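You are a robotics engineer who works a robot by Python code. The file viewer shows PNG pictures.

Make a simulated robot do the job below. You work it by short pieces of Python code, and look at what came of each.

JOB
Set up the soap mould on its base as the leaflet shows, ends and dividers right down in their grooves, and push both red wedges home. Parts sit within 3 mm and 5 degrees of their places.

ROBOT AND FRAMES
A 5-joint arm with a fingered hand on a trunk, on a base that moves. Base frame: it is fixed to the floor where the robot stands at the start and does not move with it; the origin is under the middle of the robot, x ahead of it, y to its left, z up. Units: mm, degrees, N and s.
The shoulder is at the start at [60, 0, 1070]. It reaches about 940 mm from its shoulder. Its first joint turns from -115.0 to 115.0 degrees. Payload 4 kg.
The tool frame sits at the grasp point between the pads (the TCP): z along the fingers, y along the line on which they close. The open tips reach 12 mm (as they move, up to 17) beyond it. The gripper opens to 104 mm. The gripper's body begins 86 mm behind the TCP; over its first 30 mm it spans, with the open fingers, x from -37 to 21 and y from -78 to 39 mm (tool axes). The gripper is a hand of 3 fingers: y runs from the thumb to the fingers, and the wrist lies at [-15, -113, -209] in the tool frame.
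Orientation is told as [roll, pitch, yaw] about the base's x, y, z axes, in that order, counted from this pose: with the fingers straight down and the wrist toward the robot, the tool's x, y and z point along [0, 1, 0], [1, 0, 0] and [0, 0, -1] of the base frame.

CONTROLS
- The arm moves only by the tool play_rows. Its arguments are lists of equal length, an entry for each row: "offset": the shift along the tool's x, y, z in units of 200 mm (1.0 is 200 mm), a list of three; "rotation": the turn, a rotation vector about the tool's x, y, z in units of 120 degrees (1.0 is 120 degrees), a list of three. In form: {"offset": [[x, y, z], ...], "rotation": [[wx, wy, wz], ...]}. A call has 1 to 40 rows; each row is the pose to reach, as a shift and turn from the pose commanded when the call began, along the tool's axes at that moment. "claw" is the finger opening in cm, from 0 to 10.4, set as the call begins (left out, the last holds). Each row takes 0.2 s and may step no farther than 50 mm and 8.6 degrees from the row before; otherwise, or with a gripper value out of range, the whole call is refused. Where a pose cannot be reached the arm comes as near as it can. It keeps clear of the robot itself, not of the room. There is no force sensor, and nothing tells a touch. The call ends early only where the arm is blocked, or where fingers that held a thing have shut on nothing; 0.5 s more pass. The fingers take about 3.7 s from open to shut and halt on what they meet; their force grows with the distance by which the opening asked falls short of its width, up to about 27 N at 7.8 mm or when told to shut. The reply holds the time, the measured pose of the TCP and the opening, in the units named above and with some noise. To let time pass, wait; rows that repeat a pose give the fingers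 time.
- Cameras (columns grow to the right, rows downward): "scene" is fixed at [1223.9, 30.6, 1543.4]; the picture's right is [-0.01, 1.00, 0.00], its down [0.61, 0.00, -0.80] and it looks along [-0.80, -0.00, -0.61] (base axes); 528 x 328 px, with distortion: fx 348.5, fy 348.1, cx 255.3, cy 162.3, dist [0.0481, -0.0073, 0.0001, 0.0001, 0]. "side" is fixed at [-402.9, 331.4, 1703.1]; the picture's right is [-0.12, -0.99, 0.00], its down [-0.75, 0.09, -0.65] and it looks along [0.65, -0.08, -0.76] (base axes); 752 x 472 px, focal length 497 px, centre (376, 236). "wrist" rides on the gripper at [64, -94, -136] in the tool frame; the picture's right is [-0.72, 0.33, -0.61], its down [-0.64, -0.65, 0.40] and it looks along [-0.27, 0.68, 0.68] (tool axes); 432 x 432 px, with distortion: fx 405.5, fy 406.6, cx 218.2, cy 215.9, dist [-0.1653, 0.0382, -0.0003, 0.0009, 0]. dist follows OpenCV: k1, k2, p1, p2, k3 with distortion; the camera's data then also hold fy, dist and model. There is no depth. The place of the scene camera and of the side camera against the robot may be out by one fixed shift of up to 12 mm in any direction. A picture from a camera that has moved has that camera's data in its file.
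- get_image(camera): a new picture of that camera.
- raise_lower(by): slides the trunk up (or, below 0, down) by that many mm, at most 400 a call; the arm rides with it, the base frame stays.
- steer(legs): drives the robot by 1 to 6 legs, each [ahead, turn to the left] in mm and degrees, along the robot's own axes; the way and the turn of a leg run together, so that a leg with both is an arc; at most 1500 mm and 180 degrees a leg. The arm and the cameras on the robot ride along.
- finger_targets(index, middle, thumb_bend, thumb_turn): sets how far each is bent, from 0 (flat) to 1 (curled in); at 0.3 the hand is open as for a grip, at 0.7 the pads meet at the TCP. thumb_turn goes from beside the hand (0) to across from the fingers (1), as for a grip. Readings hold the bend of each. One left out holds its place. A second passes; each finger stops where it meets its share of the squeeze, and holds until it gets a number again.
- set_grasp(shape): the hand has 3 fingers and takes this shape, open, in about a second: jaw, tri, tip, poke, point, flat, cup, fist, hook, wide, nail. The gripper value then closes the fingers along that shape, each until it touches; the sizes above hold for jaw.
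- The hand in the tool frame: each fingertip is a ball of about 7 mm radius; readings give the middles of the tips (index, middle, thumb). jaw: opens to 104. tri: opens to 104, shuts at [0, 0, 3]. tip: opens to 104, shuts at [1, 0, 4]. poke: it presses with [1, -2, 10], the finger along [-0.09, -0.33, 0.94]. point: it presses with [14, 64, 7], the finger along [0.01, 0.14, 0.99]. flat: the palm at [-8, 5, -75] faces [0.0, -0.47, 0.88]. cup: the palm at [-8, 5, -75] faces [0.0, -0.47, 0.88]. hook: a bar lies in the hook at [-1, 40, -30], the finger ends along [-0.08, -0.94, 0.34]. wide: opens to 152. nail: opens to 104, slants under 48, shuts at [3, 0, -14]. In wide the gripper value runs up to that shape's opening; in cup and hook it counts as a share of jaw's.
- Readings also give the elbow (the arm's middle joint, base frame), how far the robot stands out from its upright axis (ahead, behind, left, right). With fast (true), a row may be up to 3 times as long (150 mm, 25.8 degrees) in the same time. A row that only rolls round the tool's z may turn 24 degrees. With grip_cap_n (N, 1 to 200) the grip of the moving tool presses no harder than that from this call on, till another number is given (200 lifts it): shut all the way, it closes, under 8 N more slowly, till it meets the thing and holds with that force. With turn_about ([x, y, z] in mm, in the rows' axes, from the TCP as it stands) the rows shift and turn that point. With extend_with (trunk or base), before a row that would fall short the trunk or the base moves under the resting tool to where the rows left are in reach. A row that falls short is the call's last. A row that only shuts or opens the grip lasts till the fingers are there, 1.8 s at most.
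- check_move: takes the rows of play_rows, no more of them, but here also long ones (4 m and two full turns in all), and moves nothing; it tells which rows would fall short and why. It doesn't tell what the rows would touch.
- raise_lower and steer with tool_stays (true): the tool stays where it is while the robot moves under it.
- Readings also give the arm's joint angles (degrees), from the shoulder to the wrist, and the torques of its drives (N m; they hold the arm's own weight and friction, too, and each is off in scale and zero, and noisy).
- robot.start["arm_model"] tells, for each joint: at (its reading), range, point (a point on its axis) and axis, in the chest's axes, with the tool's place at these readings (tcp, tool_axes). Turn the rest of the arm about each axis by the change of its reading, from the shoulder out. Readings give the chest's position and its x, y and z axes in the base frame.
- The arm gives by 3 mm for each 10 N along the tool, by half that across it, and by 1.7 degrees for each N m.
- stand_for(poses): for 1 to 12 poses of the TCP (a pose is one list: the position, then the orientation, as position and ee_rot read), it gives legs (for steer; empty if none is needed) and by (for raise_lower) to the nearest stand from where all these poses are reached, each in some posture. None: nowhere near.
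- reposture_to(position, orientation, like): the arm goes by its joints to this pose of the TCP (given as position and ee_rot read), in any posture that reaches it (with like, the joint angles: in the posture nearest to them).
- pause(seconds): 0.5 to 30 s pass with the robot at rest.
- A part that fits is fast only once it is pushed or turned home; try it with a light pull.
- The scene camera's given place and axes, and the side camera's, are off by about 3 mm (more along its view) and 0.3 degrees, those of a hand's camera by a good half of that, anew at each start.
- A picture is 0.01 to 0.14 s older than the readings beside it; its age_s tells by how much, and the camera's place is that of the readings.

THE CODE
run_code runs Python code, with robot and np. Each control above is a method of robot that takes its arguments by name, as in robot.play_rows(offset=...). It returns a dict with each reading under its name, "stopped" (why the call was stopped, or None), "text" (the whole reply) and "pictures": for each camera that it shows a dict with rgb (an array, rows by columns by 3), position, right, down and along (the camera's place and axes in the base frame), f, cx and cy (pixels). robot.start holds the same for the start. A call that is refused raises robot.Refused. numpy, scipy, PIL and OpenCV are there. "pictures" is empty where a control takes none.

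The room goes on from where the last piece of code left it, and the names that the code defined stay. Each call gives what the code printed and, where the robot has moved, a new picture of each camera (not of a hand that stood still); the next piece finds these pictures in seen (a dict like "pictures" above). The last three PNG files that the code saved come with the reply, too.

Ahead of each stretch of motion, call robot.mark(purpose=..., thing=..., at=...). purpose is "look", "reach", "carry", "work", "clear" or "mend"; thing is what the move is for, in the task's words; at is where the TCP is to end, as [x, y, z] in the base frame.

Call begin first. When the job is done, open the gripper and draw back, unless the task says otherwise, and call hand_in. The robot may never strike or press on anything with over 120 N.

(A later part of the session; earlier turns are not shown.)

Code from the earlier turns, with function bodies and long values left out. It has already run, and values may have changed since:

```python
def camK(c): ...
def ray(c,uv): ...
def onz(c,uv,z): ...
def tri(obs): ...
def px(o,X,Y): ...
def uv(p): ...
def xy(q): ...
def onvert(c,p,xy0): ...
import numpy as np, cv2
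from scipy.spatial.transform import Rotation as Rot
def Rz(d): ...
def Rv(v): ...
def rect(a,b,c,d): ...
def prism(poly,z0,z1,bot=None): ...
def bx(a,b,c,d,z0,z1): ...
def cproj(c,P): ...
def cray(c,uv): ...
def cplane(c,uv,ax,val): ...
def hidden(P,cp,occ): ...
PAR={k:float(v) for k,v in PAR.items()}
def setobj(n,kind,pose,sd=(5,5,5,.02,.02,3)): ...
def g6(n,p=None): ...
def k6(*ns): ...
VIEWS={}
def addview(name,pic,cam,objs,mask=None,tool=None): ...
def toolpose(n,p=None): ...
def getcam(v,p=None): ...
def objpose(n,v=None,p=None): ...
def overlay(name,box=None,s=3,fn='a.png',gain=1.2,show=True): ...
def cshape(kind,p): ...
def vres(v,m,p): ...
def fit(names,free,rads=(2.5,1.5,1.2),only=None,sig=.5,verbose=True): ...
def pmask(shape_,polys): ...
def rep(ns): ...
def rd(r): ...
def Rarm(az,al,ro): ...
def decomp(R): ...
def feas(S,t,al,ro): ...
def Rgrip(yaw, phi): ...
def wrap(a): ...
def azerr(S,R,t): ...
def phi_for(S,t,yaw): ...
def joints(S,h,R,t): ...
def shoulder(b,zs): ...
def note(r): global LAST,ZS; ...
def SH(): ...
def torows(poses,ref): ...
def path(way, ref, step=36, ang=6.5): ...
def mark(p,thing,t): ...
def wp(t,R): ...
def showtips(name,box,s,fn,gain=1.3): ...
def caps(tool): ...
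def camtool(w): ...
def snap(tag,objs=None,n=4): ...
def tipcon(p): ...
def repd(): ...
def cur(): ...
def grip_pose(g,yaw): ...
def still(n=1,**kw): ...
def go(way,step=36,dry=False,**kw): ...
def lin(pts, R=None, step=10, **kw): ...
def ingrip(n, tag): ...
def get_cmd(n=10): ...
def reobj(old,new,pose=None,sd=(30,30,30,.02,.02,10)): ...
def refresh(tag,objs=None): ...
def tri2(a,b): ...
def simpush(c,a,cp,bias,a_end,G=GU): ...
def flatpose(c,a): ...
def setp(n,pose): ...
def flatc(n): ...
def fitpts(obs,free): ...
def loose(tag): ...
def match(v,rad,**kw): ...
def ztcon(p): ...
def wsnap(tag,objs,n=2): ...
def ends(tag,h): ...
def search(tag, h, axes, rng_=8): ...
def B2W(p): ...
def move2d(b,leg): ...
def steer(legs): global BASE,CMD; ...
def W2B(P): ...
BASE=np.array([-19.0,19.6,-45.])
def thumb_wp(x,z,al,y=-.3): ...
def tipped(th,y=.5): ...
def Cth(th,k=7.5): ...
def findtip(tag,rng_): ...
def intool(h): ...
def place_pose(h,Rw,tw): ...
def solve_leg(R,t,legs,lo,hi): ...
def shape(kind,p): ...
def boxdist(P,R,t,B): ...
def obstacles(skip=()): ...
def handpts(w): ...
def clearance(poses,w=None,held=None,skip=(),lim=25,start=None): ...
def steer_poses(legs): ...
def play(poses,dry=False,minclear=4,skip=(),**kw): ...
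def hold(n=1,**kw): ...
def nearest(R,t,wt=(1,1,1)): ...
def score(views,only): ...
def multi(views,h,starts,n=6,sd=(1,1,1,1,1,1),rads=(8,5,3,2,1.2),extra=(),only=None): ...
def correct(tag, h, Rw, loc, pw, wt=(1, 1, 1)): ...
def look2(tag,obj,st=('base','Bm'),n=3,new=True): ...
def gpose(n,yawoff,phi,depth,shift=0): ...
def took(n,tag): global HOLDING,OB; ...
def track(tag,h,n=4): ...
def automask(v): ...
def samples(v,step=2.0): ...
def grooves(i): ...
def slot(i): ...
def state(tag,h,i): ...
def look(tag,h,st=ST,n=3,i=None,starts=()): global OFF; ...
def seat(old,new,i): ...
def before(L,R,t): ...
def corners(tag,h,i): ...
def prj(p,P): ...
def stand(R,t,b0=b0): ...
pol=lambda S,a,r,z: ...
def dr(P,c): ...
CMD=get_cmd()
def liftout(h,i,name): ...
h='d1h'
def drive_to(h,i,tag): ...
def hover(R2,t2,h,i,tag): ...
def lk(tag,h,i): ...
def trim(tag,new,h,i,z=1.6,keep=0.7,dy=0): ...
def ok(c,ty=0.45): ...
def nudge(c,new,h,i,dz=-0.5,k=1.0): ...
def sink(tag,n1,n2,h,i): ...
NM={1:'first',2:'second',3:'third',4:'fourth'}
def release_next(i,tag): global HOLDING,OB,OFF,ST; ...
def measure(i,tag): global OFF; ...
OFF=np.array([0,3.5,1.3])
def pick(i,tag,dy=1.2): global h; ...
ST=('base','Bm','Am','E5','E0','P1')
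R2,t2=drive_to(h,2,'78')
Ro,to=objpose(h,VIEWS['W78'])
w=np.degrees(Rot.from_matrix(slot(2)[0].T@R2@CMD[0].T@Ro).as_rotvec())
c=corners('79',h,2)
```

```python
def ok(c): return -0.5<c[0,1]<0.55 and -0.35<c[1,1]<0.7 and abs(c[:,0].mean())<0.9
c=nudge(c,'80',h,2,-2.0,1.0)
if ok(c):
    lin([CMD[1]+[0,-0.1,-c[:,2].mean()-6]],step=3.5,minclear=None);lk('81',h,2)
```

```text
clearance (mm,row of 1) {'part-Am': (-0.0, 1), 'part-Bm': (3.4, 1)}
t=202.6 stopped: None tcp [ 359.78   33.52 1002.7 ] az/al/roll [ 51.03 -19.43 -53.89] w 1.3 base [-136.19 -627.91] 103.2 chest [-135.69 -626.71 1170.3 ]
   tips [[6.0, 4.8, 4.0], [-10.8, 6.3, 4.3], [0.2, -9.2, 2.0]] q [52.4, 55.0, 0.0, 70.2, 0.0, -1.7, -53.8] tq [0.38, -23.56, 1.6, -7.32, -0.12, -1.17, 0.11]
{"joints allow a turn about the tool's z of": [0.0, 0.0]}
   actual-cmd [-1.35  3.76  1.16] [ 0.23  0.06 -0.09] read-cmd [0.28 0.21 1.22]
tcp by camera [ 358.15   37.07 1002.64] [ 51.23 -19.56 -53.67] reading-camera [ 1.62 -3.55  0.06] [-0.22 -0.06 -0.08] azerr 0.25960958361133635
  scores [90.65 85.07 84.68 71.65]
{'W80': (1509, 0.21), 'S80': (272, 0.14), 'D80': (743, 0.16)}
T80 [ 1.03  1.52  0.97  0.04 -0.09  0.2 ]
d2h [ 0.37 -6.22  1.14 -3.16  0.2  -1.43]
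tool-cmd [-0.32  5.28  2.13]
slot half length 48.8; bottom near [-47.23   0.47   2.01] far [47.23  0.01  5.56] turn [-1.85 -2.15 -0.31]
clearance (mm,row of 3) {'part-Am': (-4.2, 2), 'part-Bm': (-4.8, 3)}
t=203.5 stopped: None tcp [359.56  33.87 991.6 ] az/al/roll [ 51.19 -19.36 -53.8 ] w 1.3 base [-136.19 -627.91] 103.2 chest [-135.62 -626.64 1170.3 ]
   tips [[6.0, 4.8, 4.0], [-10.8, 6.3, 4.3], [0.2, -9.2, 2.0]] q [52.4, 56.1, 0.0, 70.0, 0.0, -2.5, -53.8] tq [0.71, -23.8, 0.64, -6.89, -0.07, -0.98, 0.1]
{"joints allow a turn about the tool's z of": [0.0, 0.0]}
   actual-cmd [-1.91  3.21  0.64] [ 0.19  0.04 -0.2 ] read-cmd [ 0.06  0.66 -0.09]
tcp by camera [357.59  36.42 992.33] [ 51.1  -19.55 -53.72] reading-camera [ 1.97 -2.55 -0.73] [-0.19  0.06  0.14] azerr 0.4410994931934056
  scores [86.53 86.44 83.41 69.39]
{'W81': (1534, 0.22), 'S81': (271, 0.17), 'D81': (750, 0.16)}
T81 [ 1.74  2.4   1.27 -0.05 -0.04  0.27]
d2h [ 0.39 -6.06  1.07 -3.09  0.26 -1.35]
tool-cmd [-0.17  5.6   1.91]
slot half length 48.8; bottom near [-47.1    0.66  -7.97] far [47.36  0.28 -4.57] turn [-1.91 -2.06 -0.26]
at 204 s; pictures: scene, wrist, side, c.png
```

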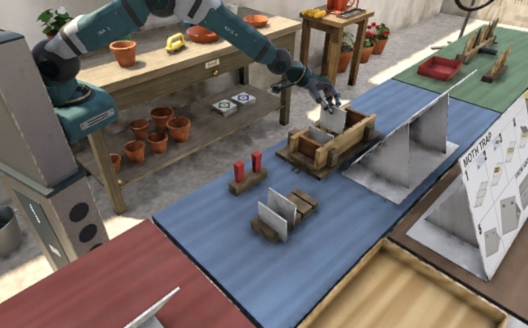

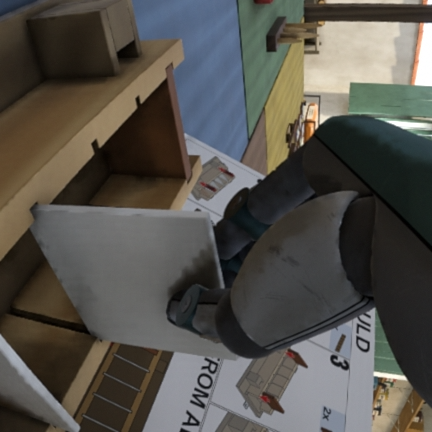

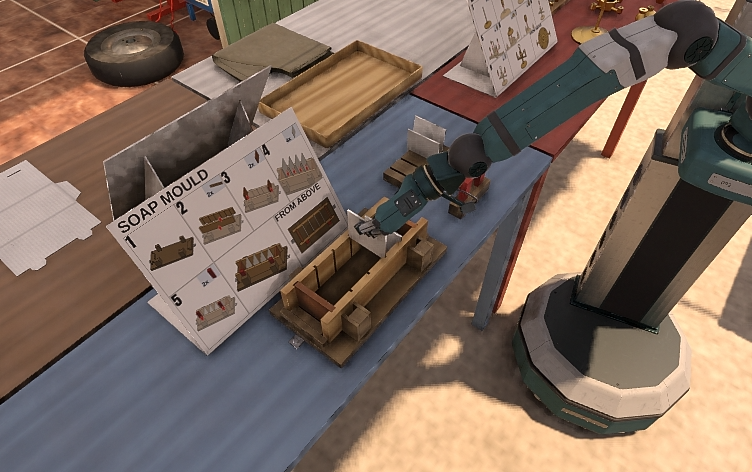

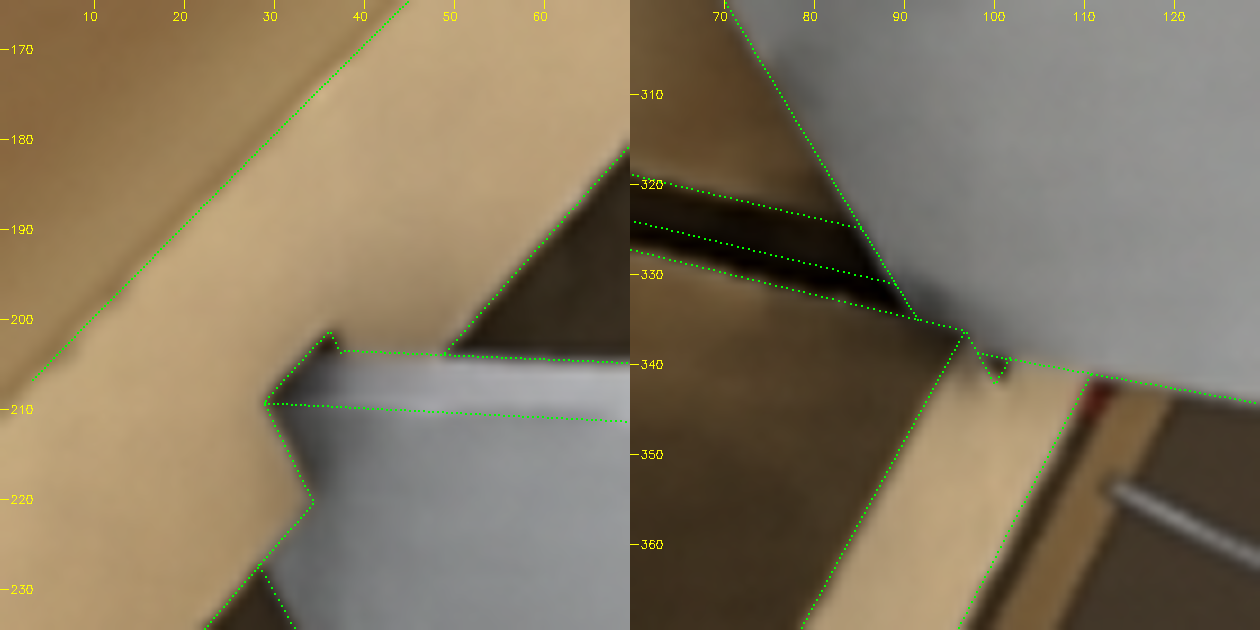

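```python
def sink(tag,n1,n2,h,i):
    Rs,ps,Ls=slot(i)
    Ra,ta=correct(tag,h,Rs,[0,0,22],ps+[0,0.1,-10],wt=(1.3,.8,1))
    Rb_,tb=correct(tag,h,Rs,[0,0,55],ps+[0,0.1,-15.8],wt=(1.3,.8,1))
    lin([ta],R=Ra,step=8,minclear=None);look(n1,h,st=ST,i=i);c=corners(n1,h,i)
    if c[:,2].max()>-28.5: overlay('W'+n1,None,2,'/tmp/a.png',1.5);return False
    tb[2]=CMD[1][2]-(70.8+c[:,2].mean())
    lin([tb+[0,0,5],tb],step=9,minclear=None);look(n2,h,st=ST,i=i)
    overlay('W'+n2,None,2,'/tmp/a.png',1.5);return True
sink('81','82','83',h,2)
```

```text
azerr -3.251205973028277
   residual turn [-0.42 -1.37 -1.49] shift [  1.18  -2.26 -25.7 ]
   azerr -3.251205973028277
   residual turn [-0.42 -1.35 -1.55] shift [  1.96  -2.51 -64.49]
clearance (mm,row of 4) {'part-Am': (-4.1, 1), 'part-Bm': (-5.0, 4)}
t=204.7 stopped: None tcp [360.91  32.53 965.2 ] az/al/roll [ 50.98 -19.99 -52.09] w 1.3 base [-136.19 -627.91] 103.2 chest [-135.62 -626.64 1170.3 ]
   tips [[6.0, 4.8, 4.0], [-10.8, 6.3, 4.3], [0.2, -9.2, 2.0]] q [52.6, 58.5, 0.0, 70.5, 0.0, -6.0, -52.1] tq [0.65, -24.15, 1.43, -6.84, -0.02, -1.0, 0.05]
{"joints allow a turn about the tool's z of": [0.0, 0.0]}
   actual-cmd [-1.92  3.72 -1.05] [-0.06  0.08 -0.02] read-cmd [ 0.23  1.57 -0.79]
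tcp by camera [358.76  34.68 964.94] [ 50.94 -20.07 -52.12] reading-camera [ 2.15 -2.15  0.26] [-0.05  0.07  0.02] azerr 0.36419762747229356
  scores [65.8  45.54 45.32 42.61]
{'W82': (1536, 0.22), 'S82': (271, 0.17), 'D82': (743, 0.16)}
T82 [ 1.39  1.7   1.52  0.03 -0.05  0.11]
d2h [ 0.67 -5.12  1.02 -2.36  0.03 -0.31]
tool-cmd [-0.53  5.42  0.47]
slot half length 48.8; bottom near [-46.97   0.88 -34.89] far [ 47.52   0.19 -32.27] turn [ 0.11 -1.59 -0.42]
clearance (mm,row of 5) {'hand-Am': (8.8, 5), 'hand-P1': (6.6, 5), 'part-base': (-2.2, 5), 'part-Am': (-4.2, 4), 'part-Bm': (-5.0, 4), 'part-table': (15.3, 5)}
t=206.0 stopped: None tcp [361.47  31.68 928.9 ] az/al/roll [ 50.92 -20.05 -52.18] w 0.0 base [-136.19 -627.91] 103.2 chest [-135.69 -626.71 1170.4 ]
   tips [[6.0, 4.8, 4.0], [-10.8, 6.3, 4.3], [0.3, -9.7, 2.7]] q [52.7, 62.7, 0.0, 68.9, 0.0, -8.6, -52.2] tq [0.47, -23.93, 1.42, -4.95, -0.01, -0.62, 0.12]
{"joints allow a turn about the tool's z of": [0.0, 0.0]}
   actual-cmd [-2.3   1.61  0.28] [ 0.02  0.13 -0.24] read-cmd [0.01 0.97 0.14]
tcp by camera [359.16  32.31 929.05] [ 50.78 -20.1  -52.01] reading-camera [ 2.31 -0.64 -0.15] [-0.12 -0.08  0.23] azerr 0.3963443275683858
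  scores [39.76 26.11 22.43 18.01]
{'W83': (1311, 0.26), 'S83': (276, 0.17), 'D83': (720, 0.15)}
T83 [ 2.42  3.93  2.31 -0.04 -0.09  0.43]
d2h [ 4.97 -1.72 -0.79 -1.76 -0.37 -1.4 ]
tool-cmd [0.12 5.54 2.6 ]
slot half length 48.8; bottom near [-41.18   5.04 -71.82] far [ 53.26   2.71 -68.6 ] turn [ 0.74 -1.96 -1.4 ]
at 206 s; pictures: scene, wrist, side, a.png
```

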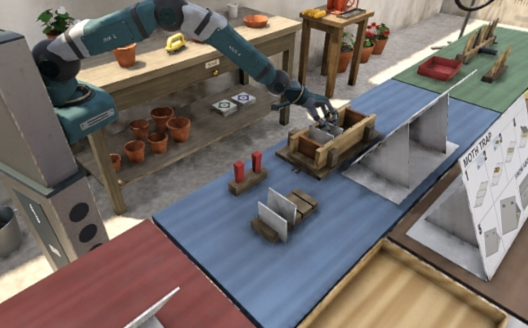

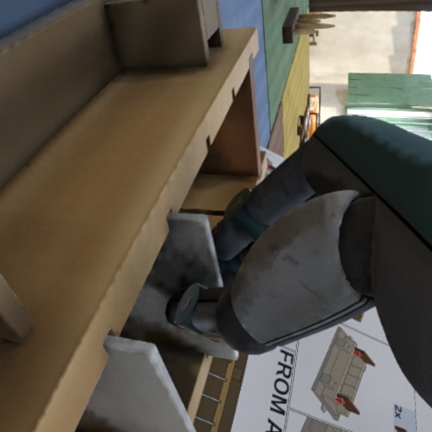

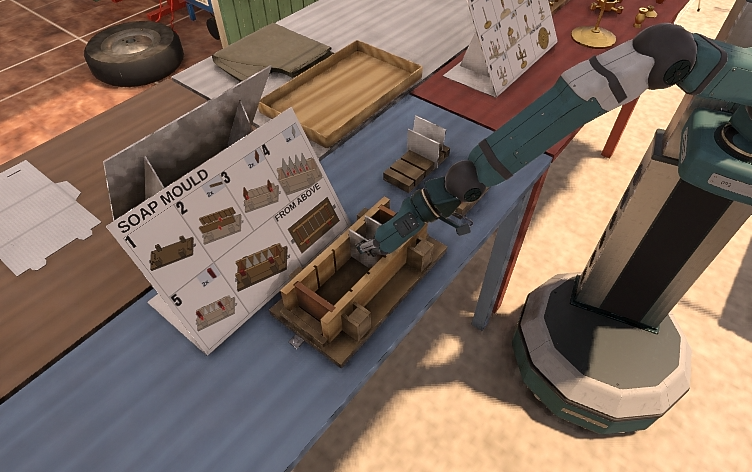

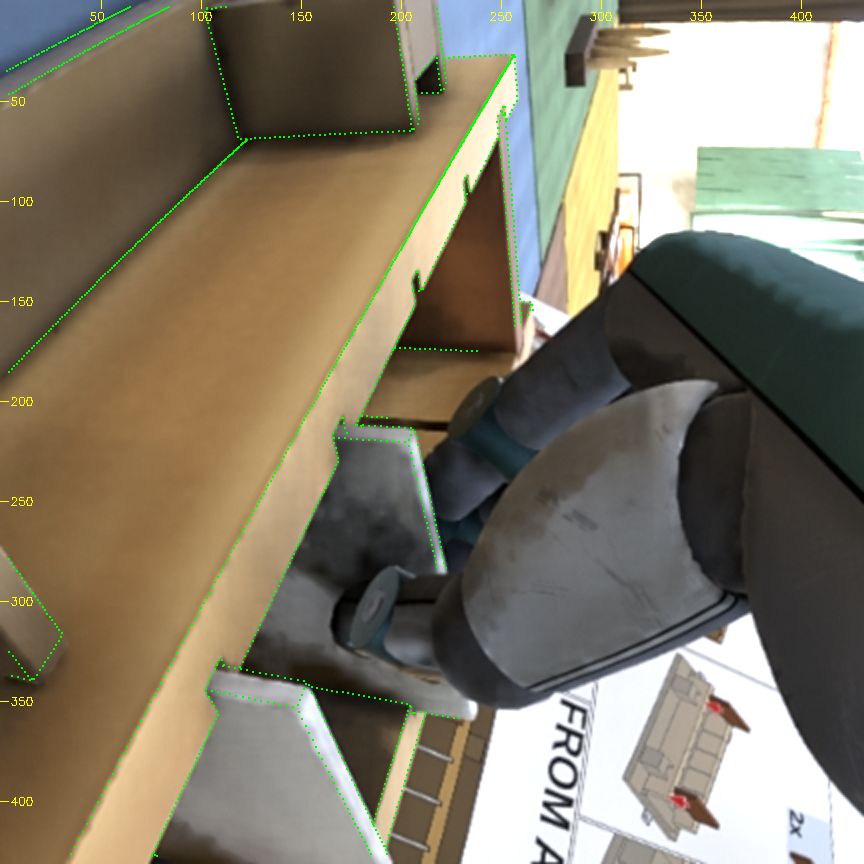

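```python
OFF=np.array([0,3.5,1.3])
release_next(2,'84')
```

```text
legs [[-363.7844528756971, 0]] base [ -50.45 -980.59  103.54] joints [ 54.26  66.73  60.11   0.88 -54.35 638.06]
[386.47  23.9  971.71]
t=206.9 stopped: None tcp [361.05  31.4  928.5 ] az/al/roll [ 50.88 -19.98 -52.25] w 16.7 base [-136.19 -627.91] 103.2 chest [-135.69 -626.71 1170.3 ]
   tips [[5.6, 16.4, 4.3], [-11.1, 16.0, 3.6], [-0.4, -18.3, 3.1]] q [52.7, 62.6, 0.0, 69.0, 0.0, -8.6, -52.2] tq [1.07, -24.13, 1.34, -6.04, 0.08, -1.03, 0.13]
{"joints allow a turn about the tool's z of": [0.0, 0.0]}
   actual-cmd [-2.69  1.38 -0.06] [-0.02  0.16 -0.23] read-cmd [-0.41  0.69 -0.26]
clearance (mm,row of 6) {'hand-Am': (13.3, 1), 'hand-P1': (9.4, 1), 'hand-P2': (3.1, 1)}
t=208.6 stopped: None tcp [386.15  24.11 970.7 ] az/al/roll [ 49.34 -15.28 -54.35] w 18.0 base [-136.19 -627.91] 103.2 chest [-135.62 -626.64 1170.3 ]
   tips [[6.8, 17.1, 4.3], [-11.1, 16.0, 3.6], [0.3, -17.6, 3.7]] q [54.3, 60.8, 0.0, 62.3, 0.0, 4.6, -54.4] tq [0.85, -24.2, 1.12, -6.61, -0.03, -0.77, 0.16]
{"joints allow a turn about the tool's z of": [0.0, 0.0]}
   actual-cmd [-1.92 -0.67 -1.2 ] [ 0.08 -0.07 -0.12] read-cmd [-0.32  0.21 -1.01]
tcp by camera [384.55  23.23 970.51] [ 49.17 -15.39 -54.35] reading-camera [1.6  0.89 0.19] [-0.08  0.07  0.17] azerr 0.23349039525638204
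{'W84a': (1319, 0.18), 'S84a': (265, 0.16), 'D84a': (724, 0.16)}
T84a [ 1.51  5.06  0.87  0.13 -0.01  0.24]
tool-cmd [-0.41  4.39 -0.33]
{'W84a': (194, 0.17), 'D84a': (9, 0.02)}
P2 [365.23  34.03 858.29   0.11  -0.61  -0.35]
base centre to nearest table leg 351 end tcp [ 471.64 -329.77  971.71]
clearance (mm,row of 10) {'hand-Bm': (28.9, 4), 'hand-E0': (29.3, 3), 'hand-P1': (15.9, 2), 'hand-P2': (14.8, 1), 'hand-d3': (29.2, 10)}
line distance -350.4546343516433
t=211.0 stopped: None tcp [ 474.75 -336.44  972.1 ] az/al/roll [ 48.94 -15.28 -54.35] w 18.0 base [ -50.2  -985.14] 103.4 chest [ -50.56 -982.24 1170.7 ]
   tips [[6.8, 17.1, 4.3], [-11.1, 16.0, 3.6], [0.3, -17.6, 3.7]] q [54.3, 60.7, 0.0, 62.2, 0.0, 4.8, -54.4] tq [1.85, -24.16, 0.78, -7.7, -0.05, -0.85, 0.08]
planned [ -50.45 -980.59  103.54] by cmd [ -50.7  -985.11   -0.08] 103.21449642550141 [-0.01  0.01] by chest [ -50.56 -982.24 1170.7 ] 103.24910376103881
azerr -0.11233551586036583
tcp by camera [ 472.27 -334.83  971.23] [ 48.8  -15.31 -54.41] reading-camera [ 2.48 -1.61  0.87] [0.01 0.05 0.1 ] azerr 0.381494832503563
{'W84': (410, 0.25)}
{'W84': (578, 0.21), 'D84': (608, 0.16), 'S84': (244, 0.16), 'D74': (581, 0.16), 'S74': (258, 0.16)}
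T84 [1.72 1.08 1.6  0.01 0.   0.06]
d3 [ 474.36 -331.45  846.38   -2.67    0.     -0.06]
d4 [ 492.34 -378.99  846.37    3.98   -0.     -0.43]
OFF [-0.7   3.19  1.2 ]
at 211 s; pictures: scene, wrist, side, a.png
```

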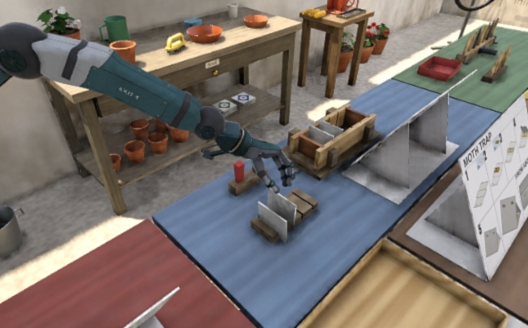

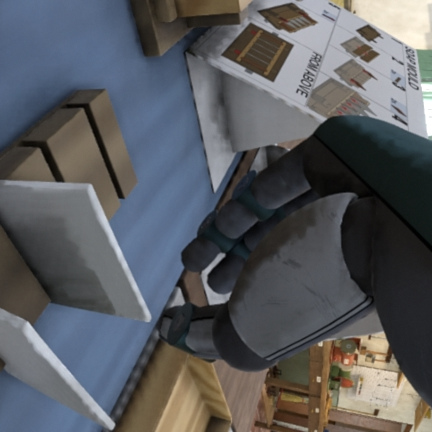

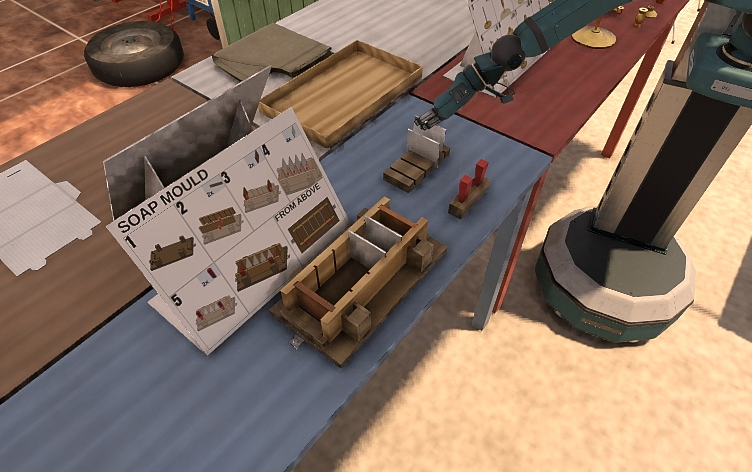

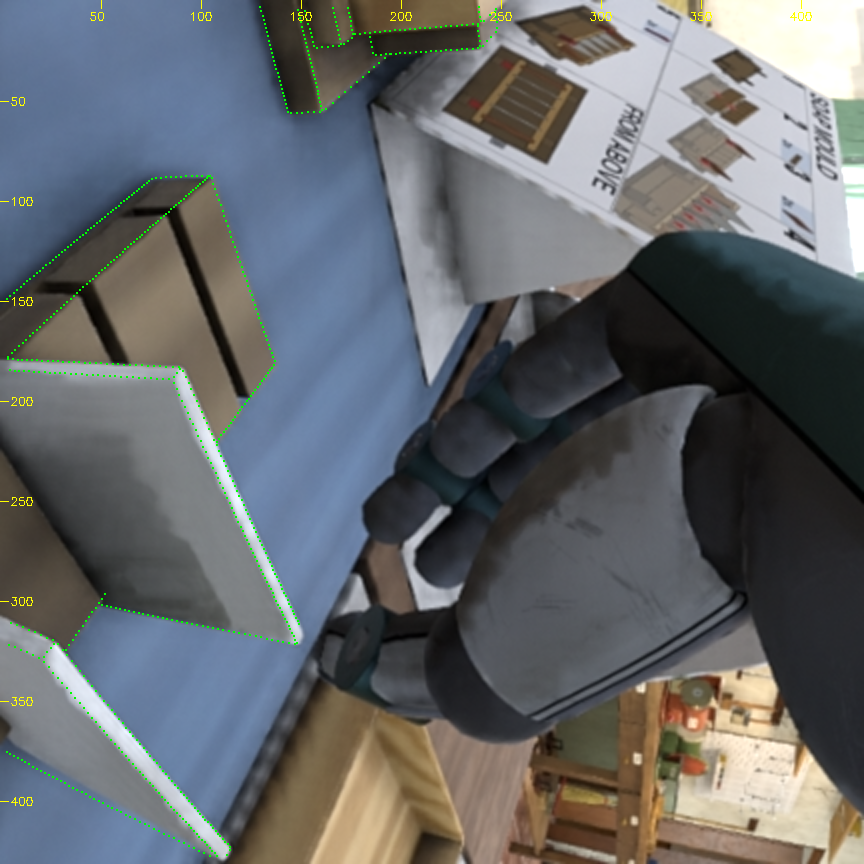

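```python
pick(3,'85',0.8)
if abs(g6(h)[3:]).max()<4.5:
    liftout(h,3,'third divider');look('86',h,st=ST+('d4','rack'),i=3,starts=([0,-5,2,-1.6,-1,-3],[1,-3.8,.6,-1.3,.3,.5]));overlay('W86',None,2,'/tmp/a.png')
else: overlay('W85',None,2,'/tmp/a.png')
```

```text
phi -40.409535256748164 tcp [ 472.79 -331.67  917.73] joints [ 54.02  66.77  60.24   0.44 -54.74 637.75]
clearance (mm,row of 1) {'hand-d3': (6.1, 1), 'hand-d4': (14.4, 1)}
clearance (mm,row of 4) {'hand-d4': (11.8, 4)}
t=212.2 stopped: None tcp [ 471.22 -331.92  918.1 ] az/al/roll [ 49.31 -15.4  -54.72] w 18.0 base [ -50.28 -984.93] 103.5 chest [ -50.63 -983.3  1170.9 ]
   tips [[6.8, 17.1, 4.3], [-11.1, 16.0, 3.6], [0.3, -17.6, 3.7]] q [53.9, 67.0, 0.0, 59.6, 0.0, 0.9, -54.7] tq [0.26, -24.8, 1.03, -6.57, 0.02, -0.8, 0.12]
{"joints allow a turn about the tool's z of": [0.0, 0.0]}
   actual-cmd [-2.14  1.56 -0.55] [ 0.04  0.07 -0.19] read-cmd [-1.58 -0.25  0.37]
t=214.0 stopped: None tcp [ 470.93 -331.49  918.2 ] az/al/roll [ 49.31 -15.4  -54.72] w 0.3 base [ -50.28 -984.93] 103.5 chest [ -50.63 -983.16 1170.9 ]
   tips [[7.6, 4.9, 5.0], [-11.1, 7.4, 4.7], [-0.1, -9.2, 2.6]] q [53.9, 67.0, 0.0, 59.7, 0.0, 0.8, -54.6] tq [1.31, -23.61, 1.11, -6.78, -0.06, -0.77, 0.12]
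{"joints allow a turn about the tool's z of": [0.0, 0.0]}
   actual-cmd [-2.36  1.94 -0.52] [ 0.08  0.08 -0.2 ] read-cmd [-1.86  0.18  0.47]
   [73.35] [ 1.33 -1.07  0.71  1.    0.13  0.43]
   [38.97] [ 0.89  0.24 -0.16 -0.03  0.96 -2.05]
   [35.33] [ 1.62  0.69 -2.02 -0.92  1.84 -2.55]
legs [[436.7726831474155, 0]] base [-150.66 -557.09  103.25] joints [ 53.75  55.71  67.04   4.7  -54.74 619.8 ]
[ 461.99 -338.61 1033.93]
clearance (mm,row of 9) {'hand-d4': (18.0, 1), 'part-table': (10.4, 1)}
t=216.3 stopped: None tcp [ 461.18 -338.7  1034.  ] az/al/roll [ 49.66 -15.63 -54.48] w 0.3 base [ -50.28 -984.93] 103.5 chest [ -50.56 -983.23 1170.9 ]
   tips [[7.6, 4.9, 5.0], [-11.1, 7.4, 4.7], [-0.1, -9.2, 2.6]] q [53.6, 53.0, 0.0, 66.3, 0.0, 8.1, -54.5] tq [1.03, -22.86, 1.3, -7.64, -0.01, -0.85, 0.1]
{"joints allow a turn about the tool's z of": [0.0, 0.0]}
   actual-cmd [-2.43  1.26 -1.02] [ 0.14  0.17 -0.19] read-cmd [-0.81 -0.09  0.07]
tcp by camera [ 459.56 -337.35 1032.91] [ 49.48 -15.54 -54.47] reading-camera [ 1.62 -1.36  1.09] [ 0.06 -0.06  0.18] azerr 0.2533898299474515
  scores [102.27 101.64 100.27  84.29  76.84  70.13  56.16  51.71  50.17  24.12]
{'W86': (827, 0.21), 'S86': (366, 0.15), 'D86': (925, 0.16)}
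T86 [ 0.36  2.08  2.79 -0.1  -0.04  0.02]
d3h [ 0.95 -4.96  0.6  -2.54  0.81  1.28]
tool-cmd [-2.07  3.35  1.77]
slot half length 48.9; bottom near [  49.43 -430.21   36.42] far [ 143.92 -428.15   34.86] turn [-5.24  0.89  1.29]
at 216 s; pictures: scene, wrist, side, a.png
```

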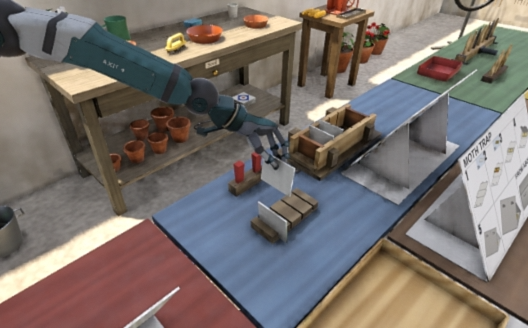

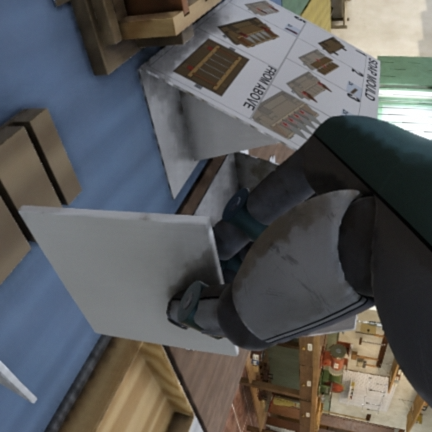

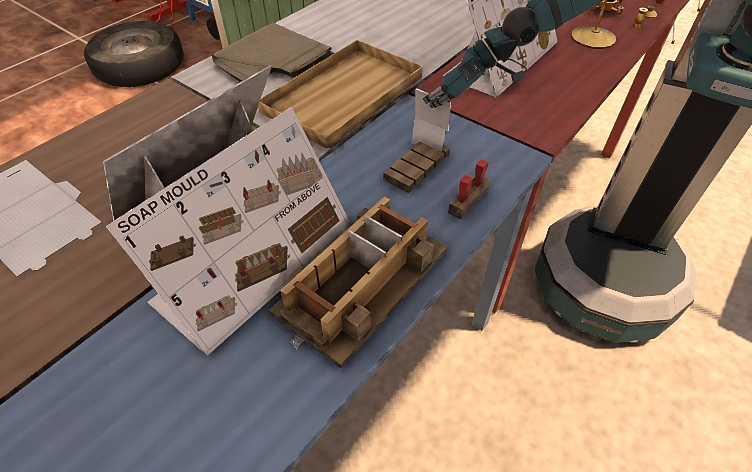

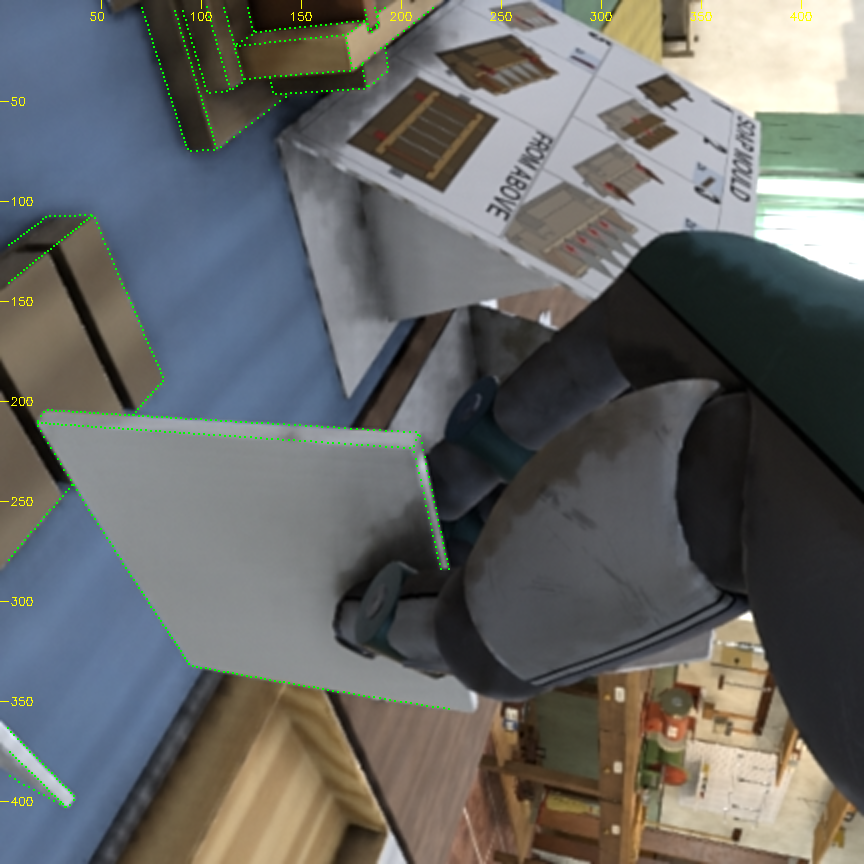

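```python
ST=('base','Bm','Am','E5','E0','P1','P2')
def drive_to(h,i,tag,less=0):
    Rs,ps,Ls=slot(i)
    Rp,tp=place_pose(h,Rs,ps+[0,0,3]);tp=tp-OFF
    L=solve_leg(Rp,tp,lambda d:[[d,0]],0,800);L[0][0]-=less;cl=clearance(steer_poses(L),held=h,lim=40)
    ld=np.cross([np.cos(np.radians(BASE[2])),np.sin(np.radians(BASE[2])),0],[228-BASE[0],-640-BASE[1],0])[2];print('line distance',ld)
    assert all(v[0]>12 for v in cl.values()) and ld<-343
    steer(L);look(tag,h,st=ST,i=i);overlay('W'+tag,None,2,'/tmp/d.png')
    return correct(tag,h,Rs,[0,0,0],ps+[0,-0.3,4],wt=(1,1,5))
R2,t2=drive_to(h,3,'87',18)
Ro,to=objpose(h,VIEWS['W87']);w=np.degrees(Rot.from_matrix(slot(3)[0].T@R2@CMD[0].T@Ro).as_rotvec());print(w)
if abs(w).max()<2.3: hover(R2,t2,h,3,'88');c=corners('88',h,3)
```

```text
legs [[421.4447905610018, 0]] base [-147.15 -572.01  103.25] joints [ 53.19  56.08  68.67  -1.8  -51.25 615.2 ]
base centre to nearest table leg 350 end tcp [ 369.52   54.1  1033.93]
clearance (mm,row of 11) {'part-Am': (34.6, 11), 'part-Bm': (33.0, 11), 'part-E0': (34.0, 8), 'part-P1': (20.3, 10), 'part-P2': (18.9, 11)}
line distance -349.5805054556119
t=218.9 stopped: None tcp [ 369.46   53.67 1034.8 ] az/al/roll [ 49.62 -15.56 -54.38] w 0.3 base [-144.18 -590.22] 103.1 chest [-142.76 -591.49 1170.9 ]
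   tips [[7.6, 4.9, 5.0], [-11.1, 7.4, 4.7], [-0.1, -9.2, 2.6]] q [53.7, 53.1, 0.0, 66.3, 0.0, 8.1, -54.5] tq [0.0, -23.5, 1.11, -6.89, -0.06, -1.01, 0.16]
planned [-143.02 -589.54  103.25] by cmd [-143.48 -588.84   -0.21] 103.19245885164058 [0.07 0.16] by chest [-142.76 -591.49 1170.9 ] 103.25211872054986
azerr 0.11171717150870109
tcp by camera [ 366.37   56.84 1033.04] [ 49.45 -15.59 -54.47] reading-camera [ 3.09 -3.17  1.76] [0.03 0.07 0.11] azerr 0.5628526677560615
  scores [94.47 71.23 70.64 53.72]
{'W87': (1162, 0.2), 'S87': (277, 0.15), 'D87': (766, 0.17)}
T87 [ 2.23  2.21  1.39  0.23 -0.11  0.31]
d3h [ 2.05 -4.55  0.54 -1.66 -0.78  0.42]
tool-cmd [-0.43  4.23  0.71]
slot half length 48.9; bottom near [-39.25 -34.29  33.58] far [ 55.26 -33.05  34.91] turn [-3.99 -0.83  0.72]
   azerr -0.0047078511813936075
   residual turn [-0. -0. -0.] shift [ -7.07  28.43 -30.17]
[-0. -0. -0.]
clearance (mm,row of 6) {'part-Am': (3.1, 6), 'part-Bm': (2.8, 6), 'part-P2': (22.9, 1)}
t=220.3 stopped: None tcp [ 362.25   84.22 1004.  ] az/al/roll [ 51.09 -18.21 -50.57] w 0.3 base [-144.18 -590.36] 103.1 chest [-144.04 -590.08 1170.1 ]
   tips [[7.6, 4.9, 5.0], [-11.1, 7.4, 4.7], [-0.1, -9.2, 2.6]] q [52.2, 58.3, 0.0, 62.7, 0.0, 3.8, -50.5] tq [0.54, -24.61, 0.8, -7.0, -0.05, -1.07, 0.14]
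{"joints allow a turn about the tool's z of": [0.0, 0.0]}
   actual-cmd [-1.18  2.02  0.52] [ 0.32 -0.03 -0.2 ] read-cmd [0.29 0.97 0.45]
tcp by camera [ 360.77   85.27 1004.07] [ 51.11 -18.3  -50.36] reading-camera [ 1.48 -1.05 -0.07] [-0.18 -0.08  0.1 ] azerr 0.27908191900743873
  scores [94.32 93.69 93.69 93.67]
{'W88': (1361, 0.23), 'S88': (268, 0.17), 'D88': (715, 0.17)}
T88 [ 1.35  2.34  1.04  0.11 -0.07  0.29]
d3h [ 2.14 -4.57  0.57 -1.7  -0.89  0.39]
tool-cmd [0.17 4.36 1.56]
slot half length 48.9; bottom near [-46.69   0.05   4.52] far [47.83 -0.08  4.64] turn [ 0.05 -0.07 -0.08]
at 220 s; pictures: scene, wrist, side, d.png, c.png
```

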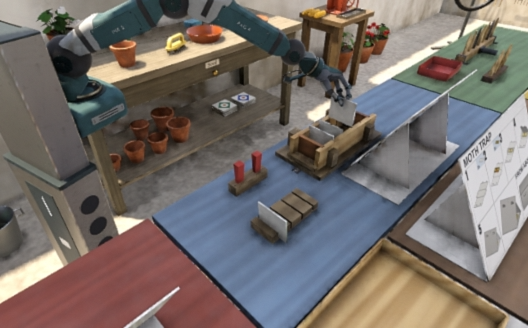

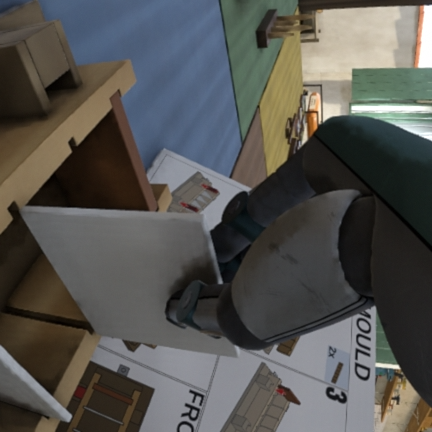

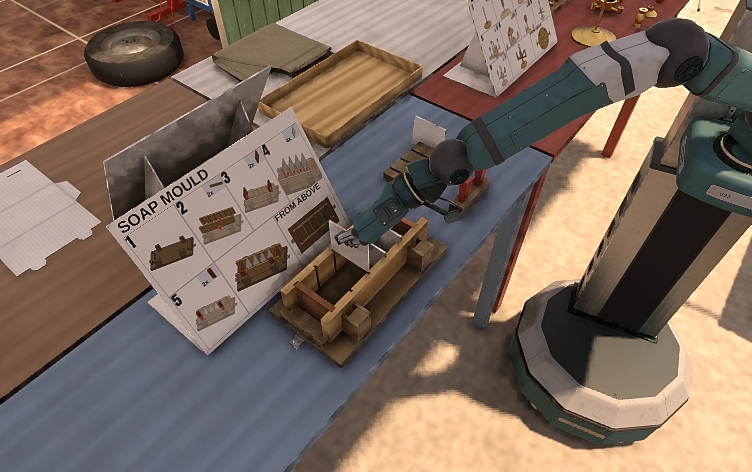

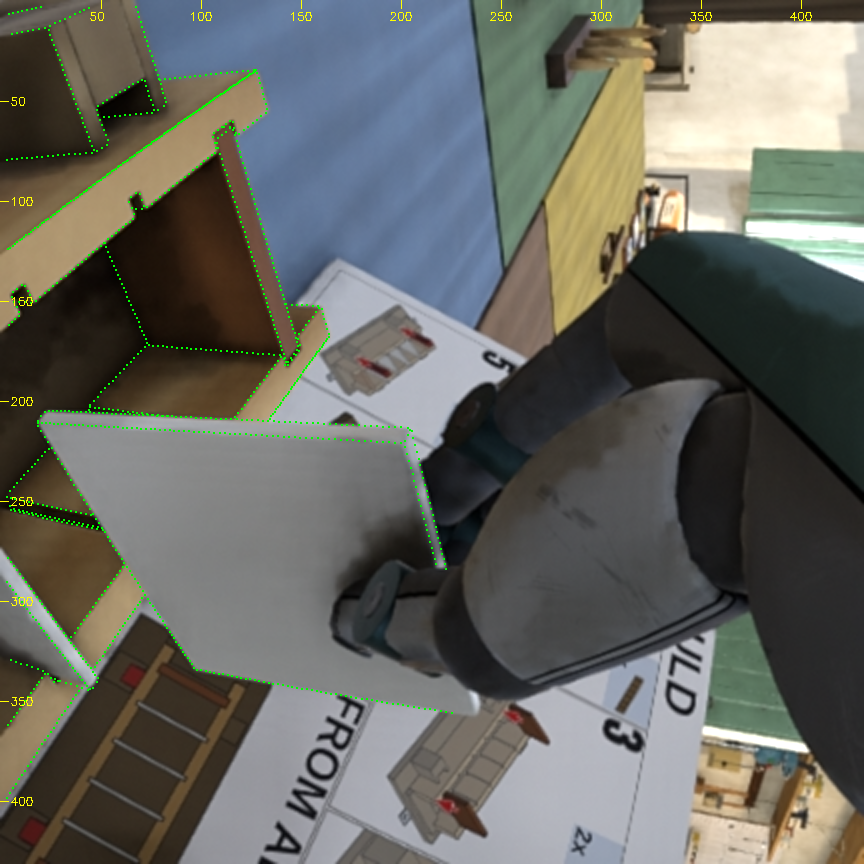

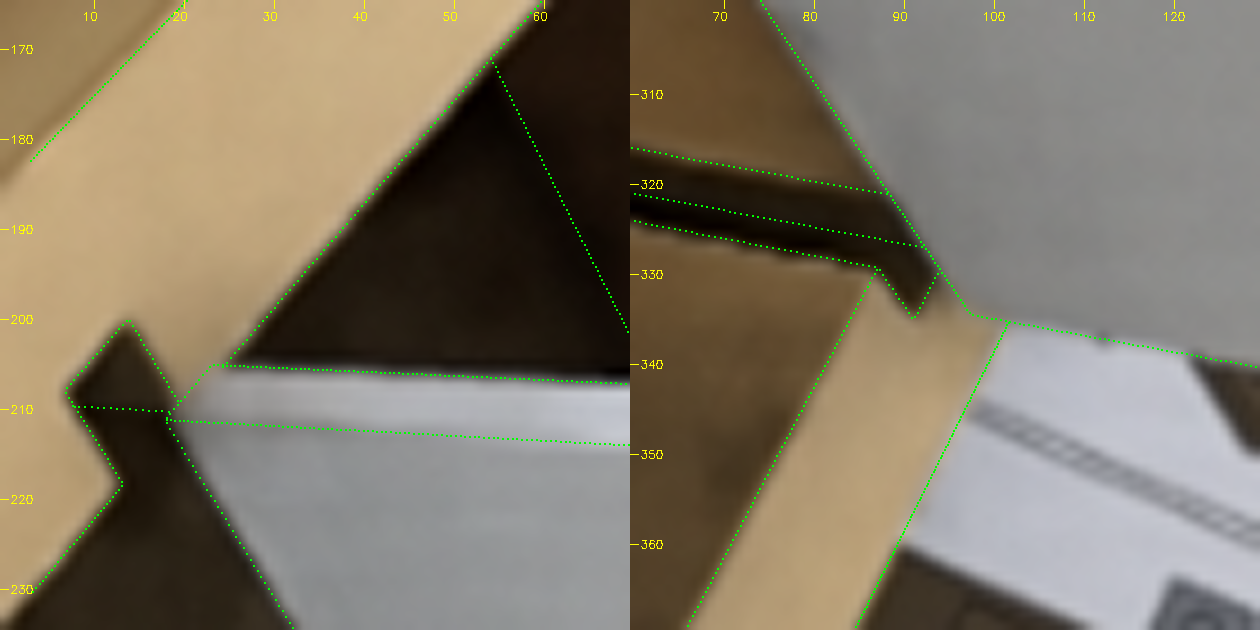

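```python
lin([CMD[1]+[-0.3,-0.15,-10]],step=3.5,minclear=None);lk('89',h,3);c=corners('89',h,3)
if c[:,2].max()<-3.5: print(sink('89','90','91',h,3))
```

```text
clearance (mm,row of 3) {'part-Am': (-4.3, 3), 'part-Bm': (-4.4, 3)}
t=221.3 stopped: None tcp [362.96  82.66 993.3 ] az/al/roll [ 51.11 -18.07 -50.55] w 0.3 base [-144.18 -590.36] 103.1 chest [-144.11 -590.01 1170.1 ]
   tips [[7.6, 4.9, 5.0], [-11.1, 7.4, 4.7], [-0.1, -9.2, 2.6]] q [52.1, 59.2, 0.0, 62.9, 0.0, 2.8, -50.5] tq [0.56, -24.67, 1.51, -7.73, -0.07, -0.99, 0.16]
{"joints allow a turn about the tool's z of": [0.0, 0.0]}
   actual-cmd [-3.34  1.48 -1.3 ] [ 0.3  -0.16 -0.21] read-cmd [ 1.3  -0.43 -0.25]
tcp by camera [358.32  84.57 992.25] [ 51.02 -18.37 -50.49] reading-camera [ 4.64 -1.91  1.05] [-0.26  0.15  0.12] azerr 0.5425728815450839
  scores [86.03 85.6  85.37 85.26]
{'W89': (1425, 0.21), 'S89': (263, 0.16), 'D89': (720, 0.17)}
T89 [3.16 3.07 2.09 0.07 0.08 0.32]
d3h [ 1.89 -4.61  0.78 -1.49 -0.97  0.6 ]
tool-cmd [-0.18  4.55  0.79]
slot half length 48.9; bottom near [-47.61  -0.22  -6.09] far [46.91  0.01 -5.87] turn [ 0.2  -0.14  0.14]
   azerr 0.1975032281044946
   residual turn [0.03 0.09 0.09] shift [  0.59   0.43 -26.  ]
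   azerr 0.1975032281044946
   residual turn [0.03 0.09 0.09] shift [  0.54   0.44 -64.8 ]
clearance (mm,row of 4) {'part-Am': (-4.4, 1), 'part-Bm': (-4.3, 3)}
t=222.6 stopped: None tcp [362.18  83.58 968.7 ] az/al/roll [ 51.05 -17.79 -50.51] w 0.3 base [-144.18 -590.36] 103.1 chest [-144.11 -590.15 1170.1 ]
   tips [[5.8, 4.2, 4.1], [-12.7, 6.9, 4.1], [-0.1, -9.2, 2.6]] q [52.2, 61.9, 0.0, 61.7, 0.0, 1.7, -50.5] tq [0.94, -24.1, 0.99, -6.79, 0.03, -0.83, 0.18]
{"joints allow a turn about the tool's z of": [0.0, 0.0]}
   actual-cmd [-1.98  0.91 -0.16] [-0.    0.02 -0.34] read-cmd [-0.07  0.06  1.15]
tcp by camera [360.27  84.43 967.39] [ 50.85 -17.75 -50.47] reading-camera [ 1.91 -0.85  1.31] [ 0.02 -0.05  0.22] azerr 0.6128196702971991
  scores [60.9  57.48 33.28 32.09]
{'W90': (1381, 0.21), 'S90': (257, 0.17), 'D90': (705, 0.16)}
T90 [ 2.62  3.18  1.55  0.13 -0.05  0.36]
d3h [ 0.17 -3.78  0.79 -1.1  -0.96 -0.82]
tool-cmd [0.64 4.09 1.39]
slot half length 48.9; bottom near [-48.24   1.35 -31.18] far [ 46.26  -0.97 -31.44] turn [ 0.16  0.16 -1.41]
clearance (mm,row of 5) {'hand-Am': (10.0, 5), 'hand-P2': (8.1, 5), 'part-base': (-1.9, 5), 'part-Am': (-2.3, 5), 'part-Bm': (-2.8, 5), 'part-table': (15.6, 5)}
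t=223.8 stopped: None tcp [363.74  82.45 929.5 ] az/al/roll [ 51.   -17.71 -50.59] w 0.3 base [-144.18 -590.36] 103.1 chest [-144.11 -590.15 1170.2 ]
   tips [[5.8, 4.2, 4.1], [-12.7, 6.9, 4.1], [-0.1, -9.2, 2.6]] q [52.2, 66.1, 0.0, 60.4, 0.0, -1.2, -50.5] tq [0.57, -22.87, 1.43, -6.47, 0.0, -0.73, 0.16]
{"joints allow a turn about the tool's z of": [0.0, 0.0]}
   actual-cmd [-1.8   0.66  0.8 ] [-0.01  0.03 -0.26] read-cmd [ 1.53 -1.09  1.44]
tcp by camera [360.41  84.2  928.86] [ 50.93 -17.74 -50.47] reading-camera [ 3.33 -1.75  0.64] [-0.08 -0.06  0.14] azerr 0.4822415493276253
  scores [33.28 32.78 30.54 11.36]
{'W91': (1295, 0.27), 'S91': (261, 0.16), 'D91': (673, 0.15)}
T91 [ 2.42  3.8   1.21  0.07 -0.07  0.38]
d3h [ 0.94 -4.5   1.08 -1.38 -1.76 -0.71]
tool-cmd [0.63 4.46 2.01]
slot half length 48.9; bottom near [-47.52   0.77 -70.45] far [ 46.97  -1.23 -69.37] turn [-0.18 -0.65 -1.21]
True
at 224 s; pictures: scene, wrist, side, c.png, a.png
```

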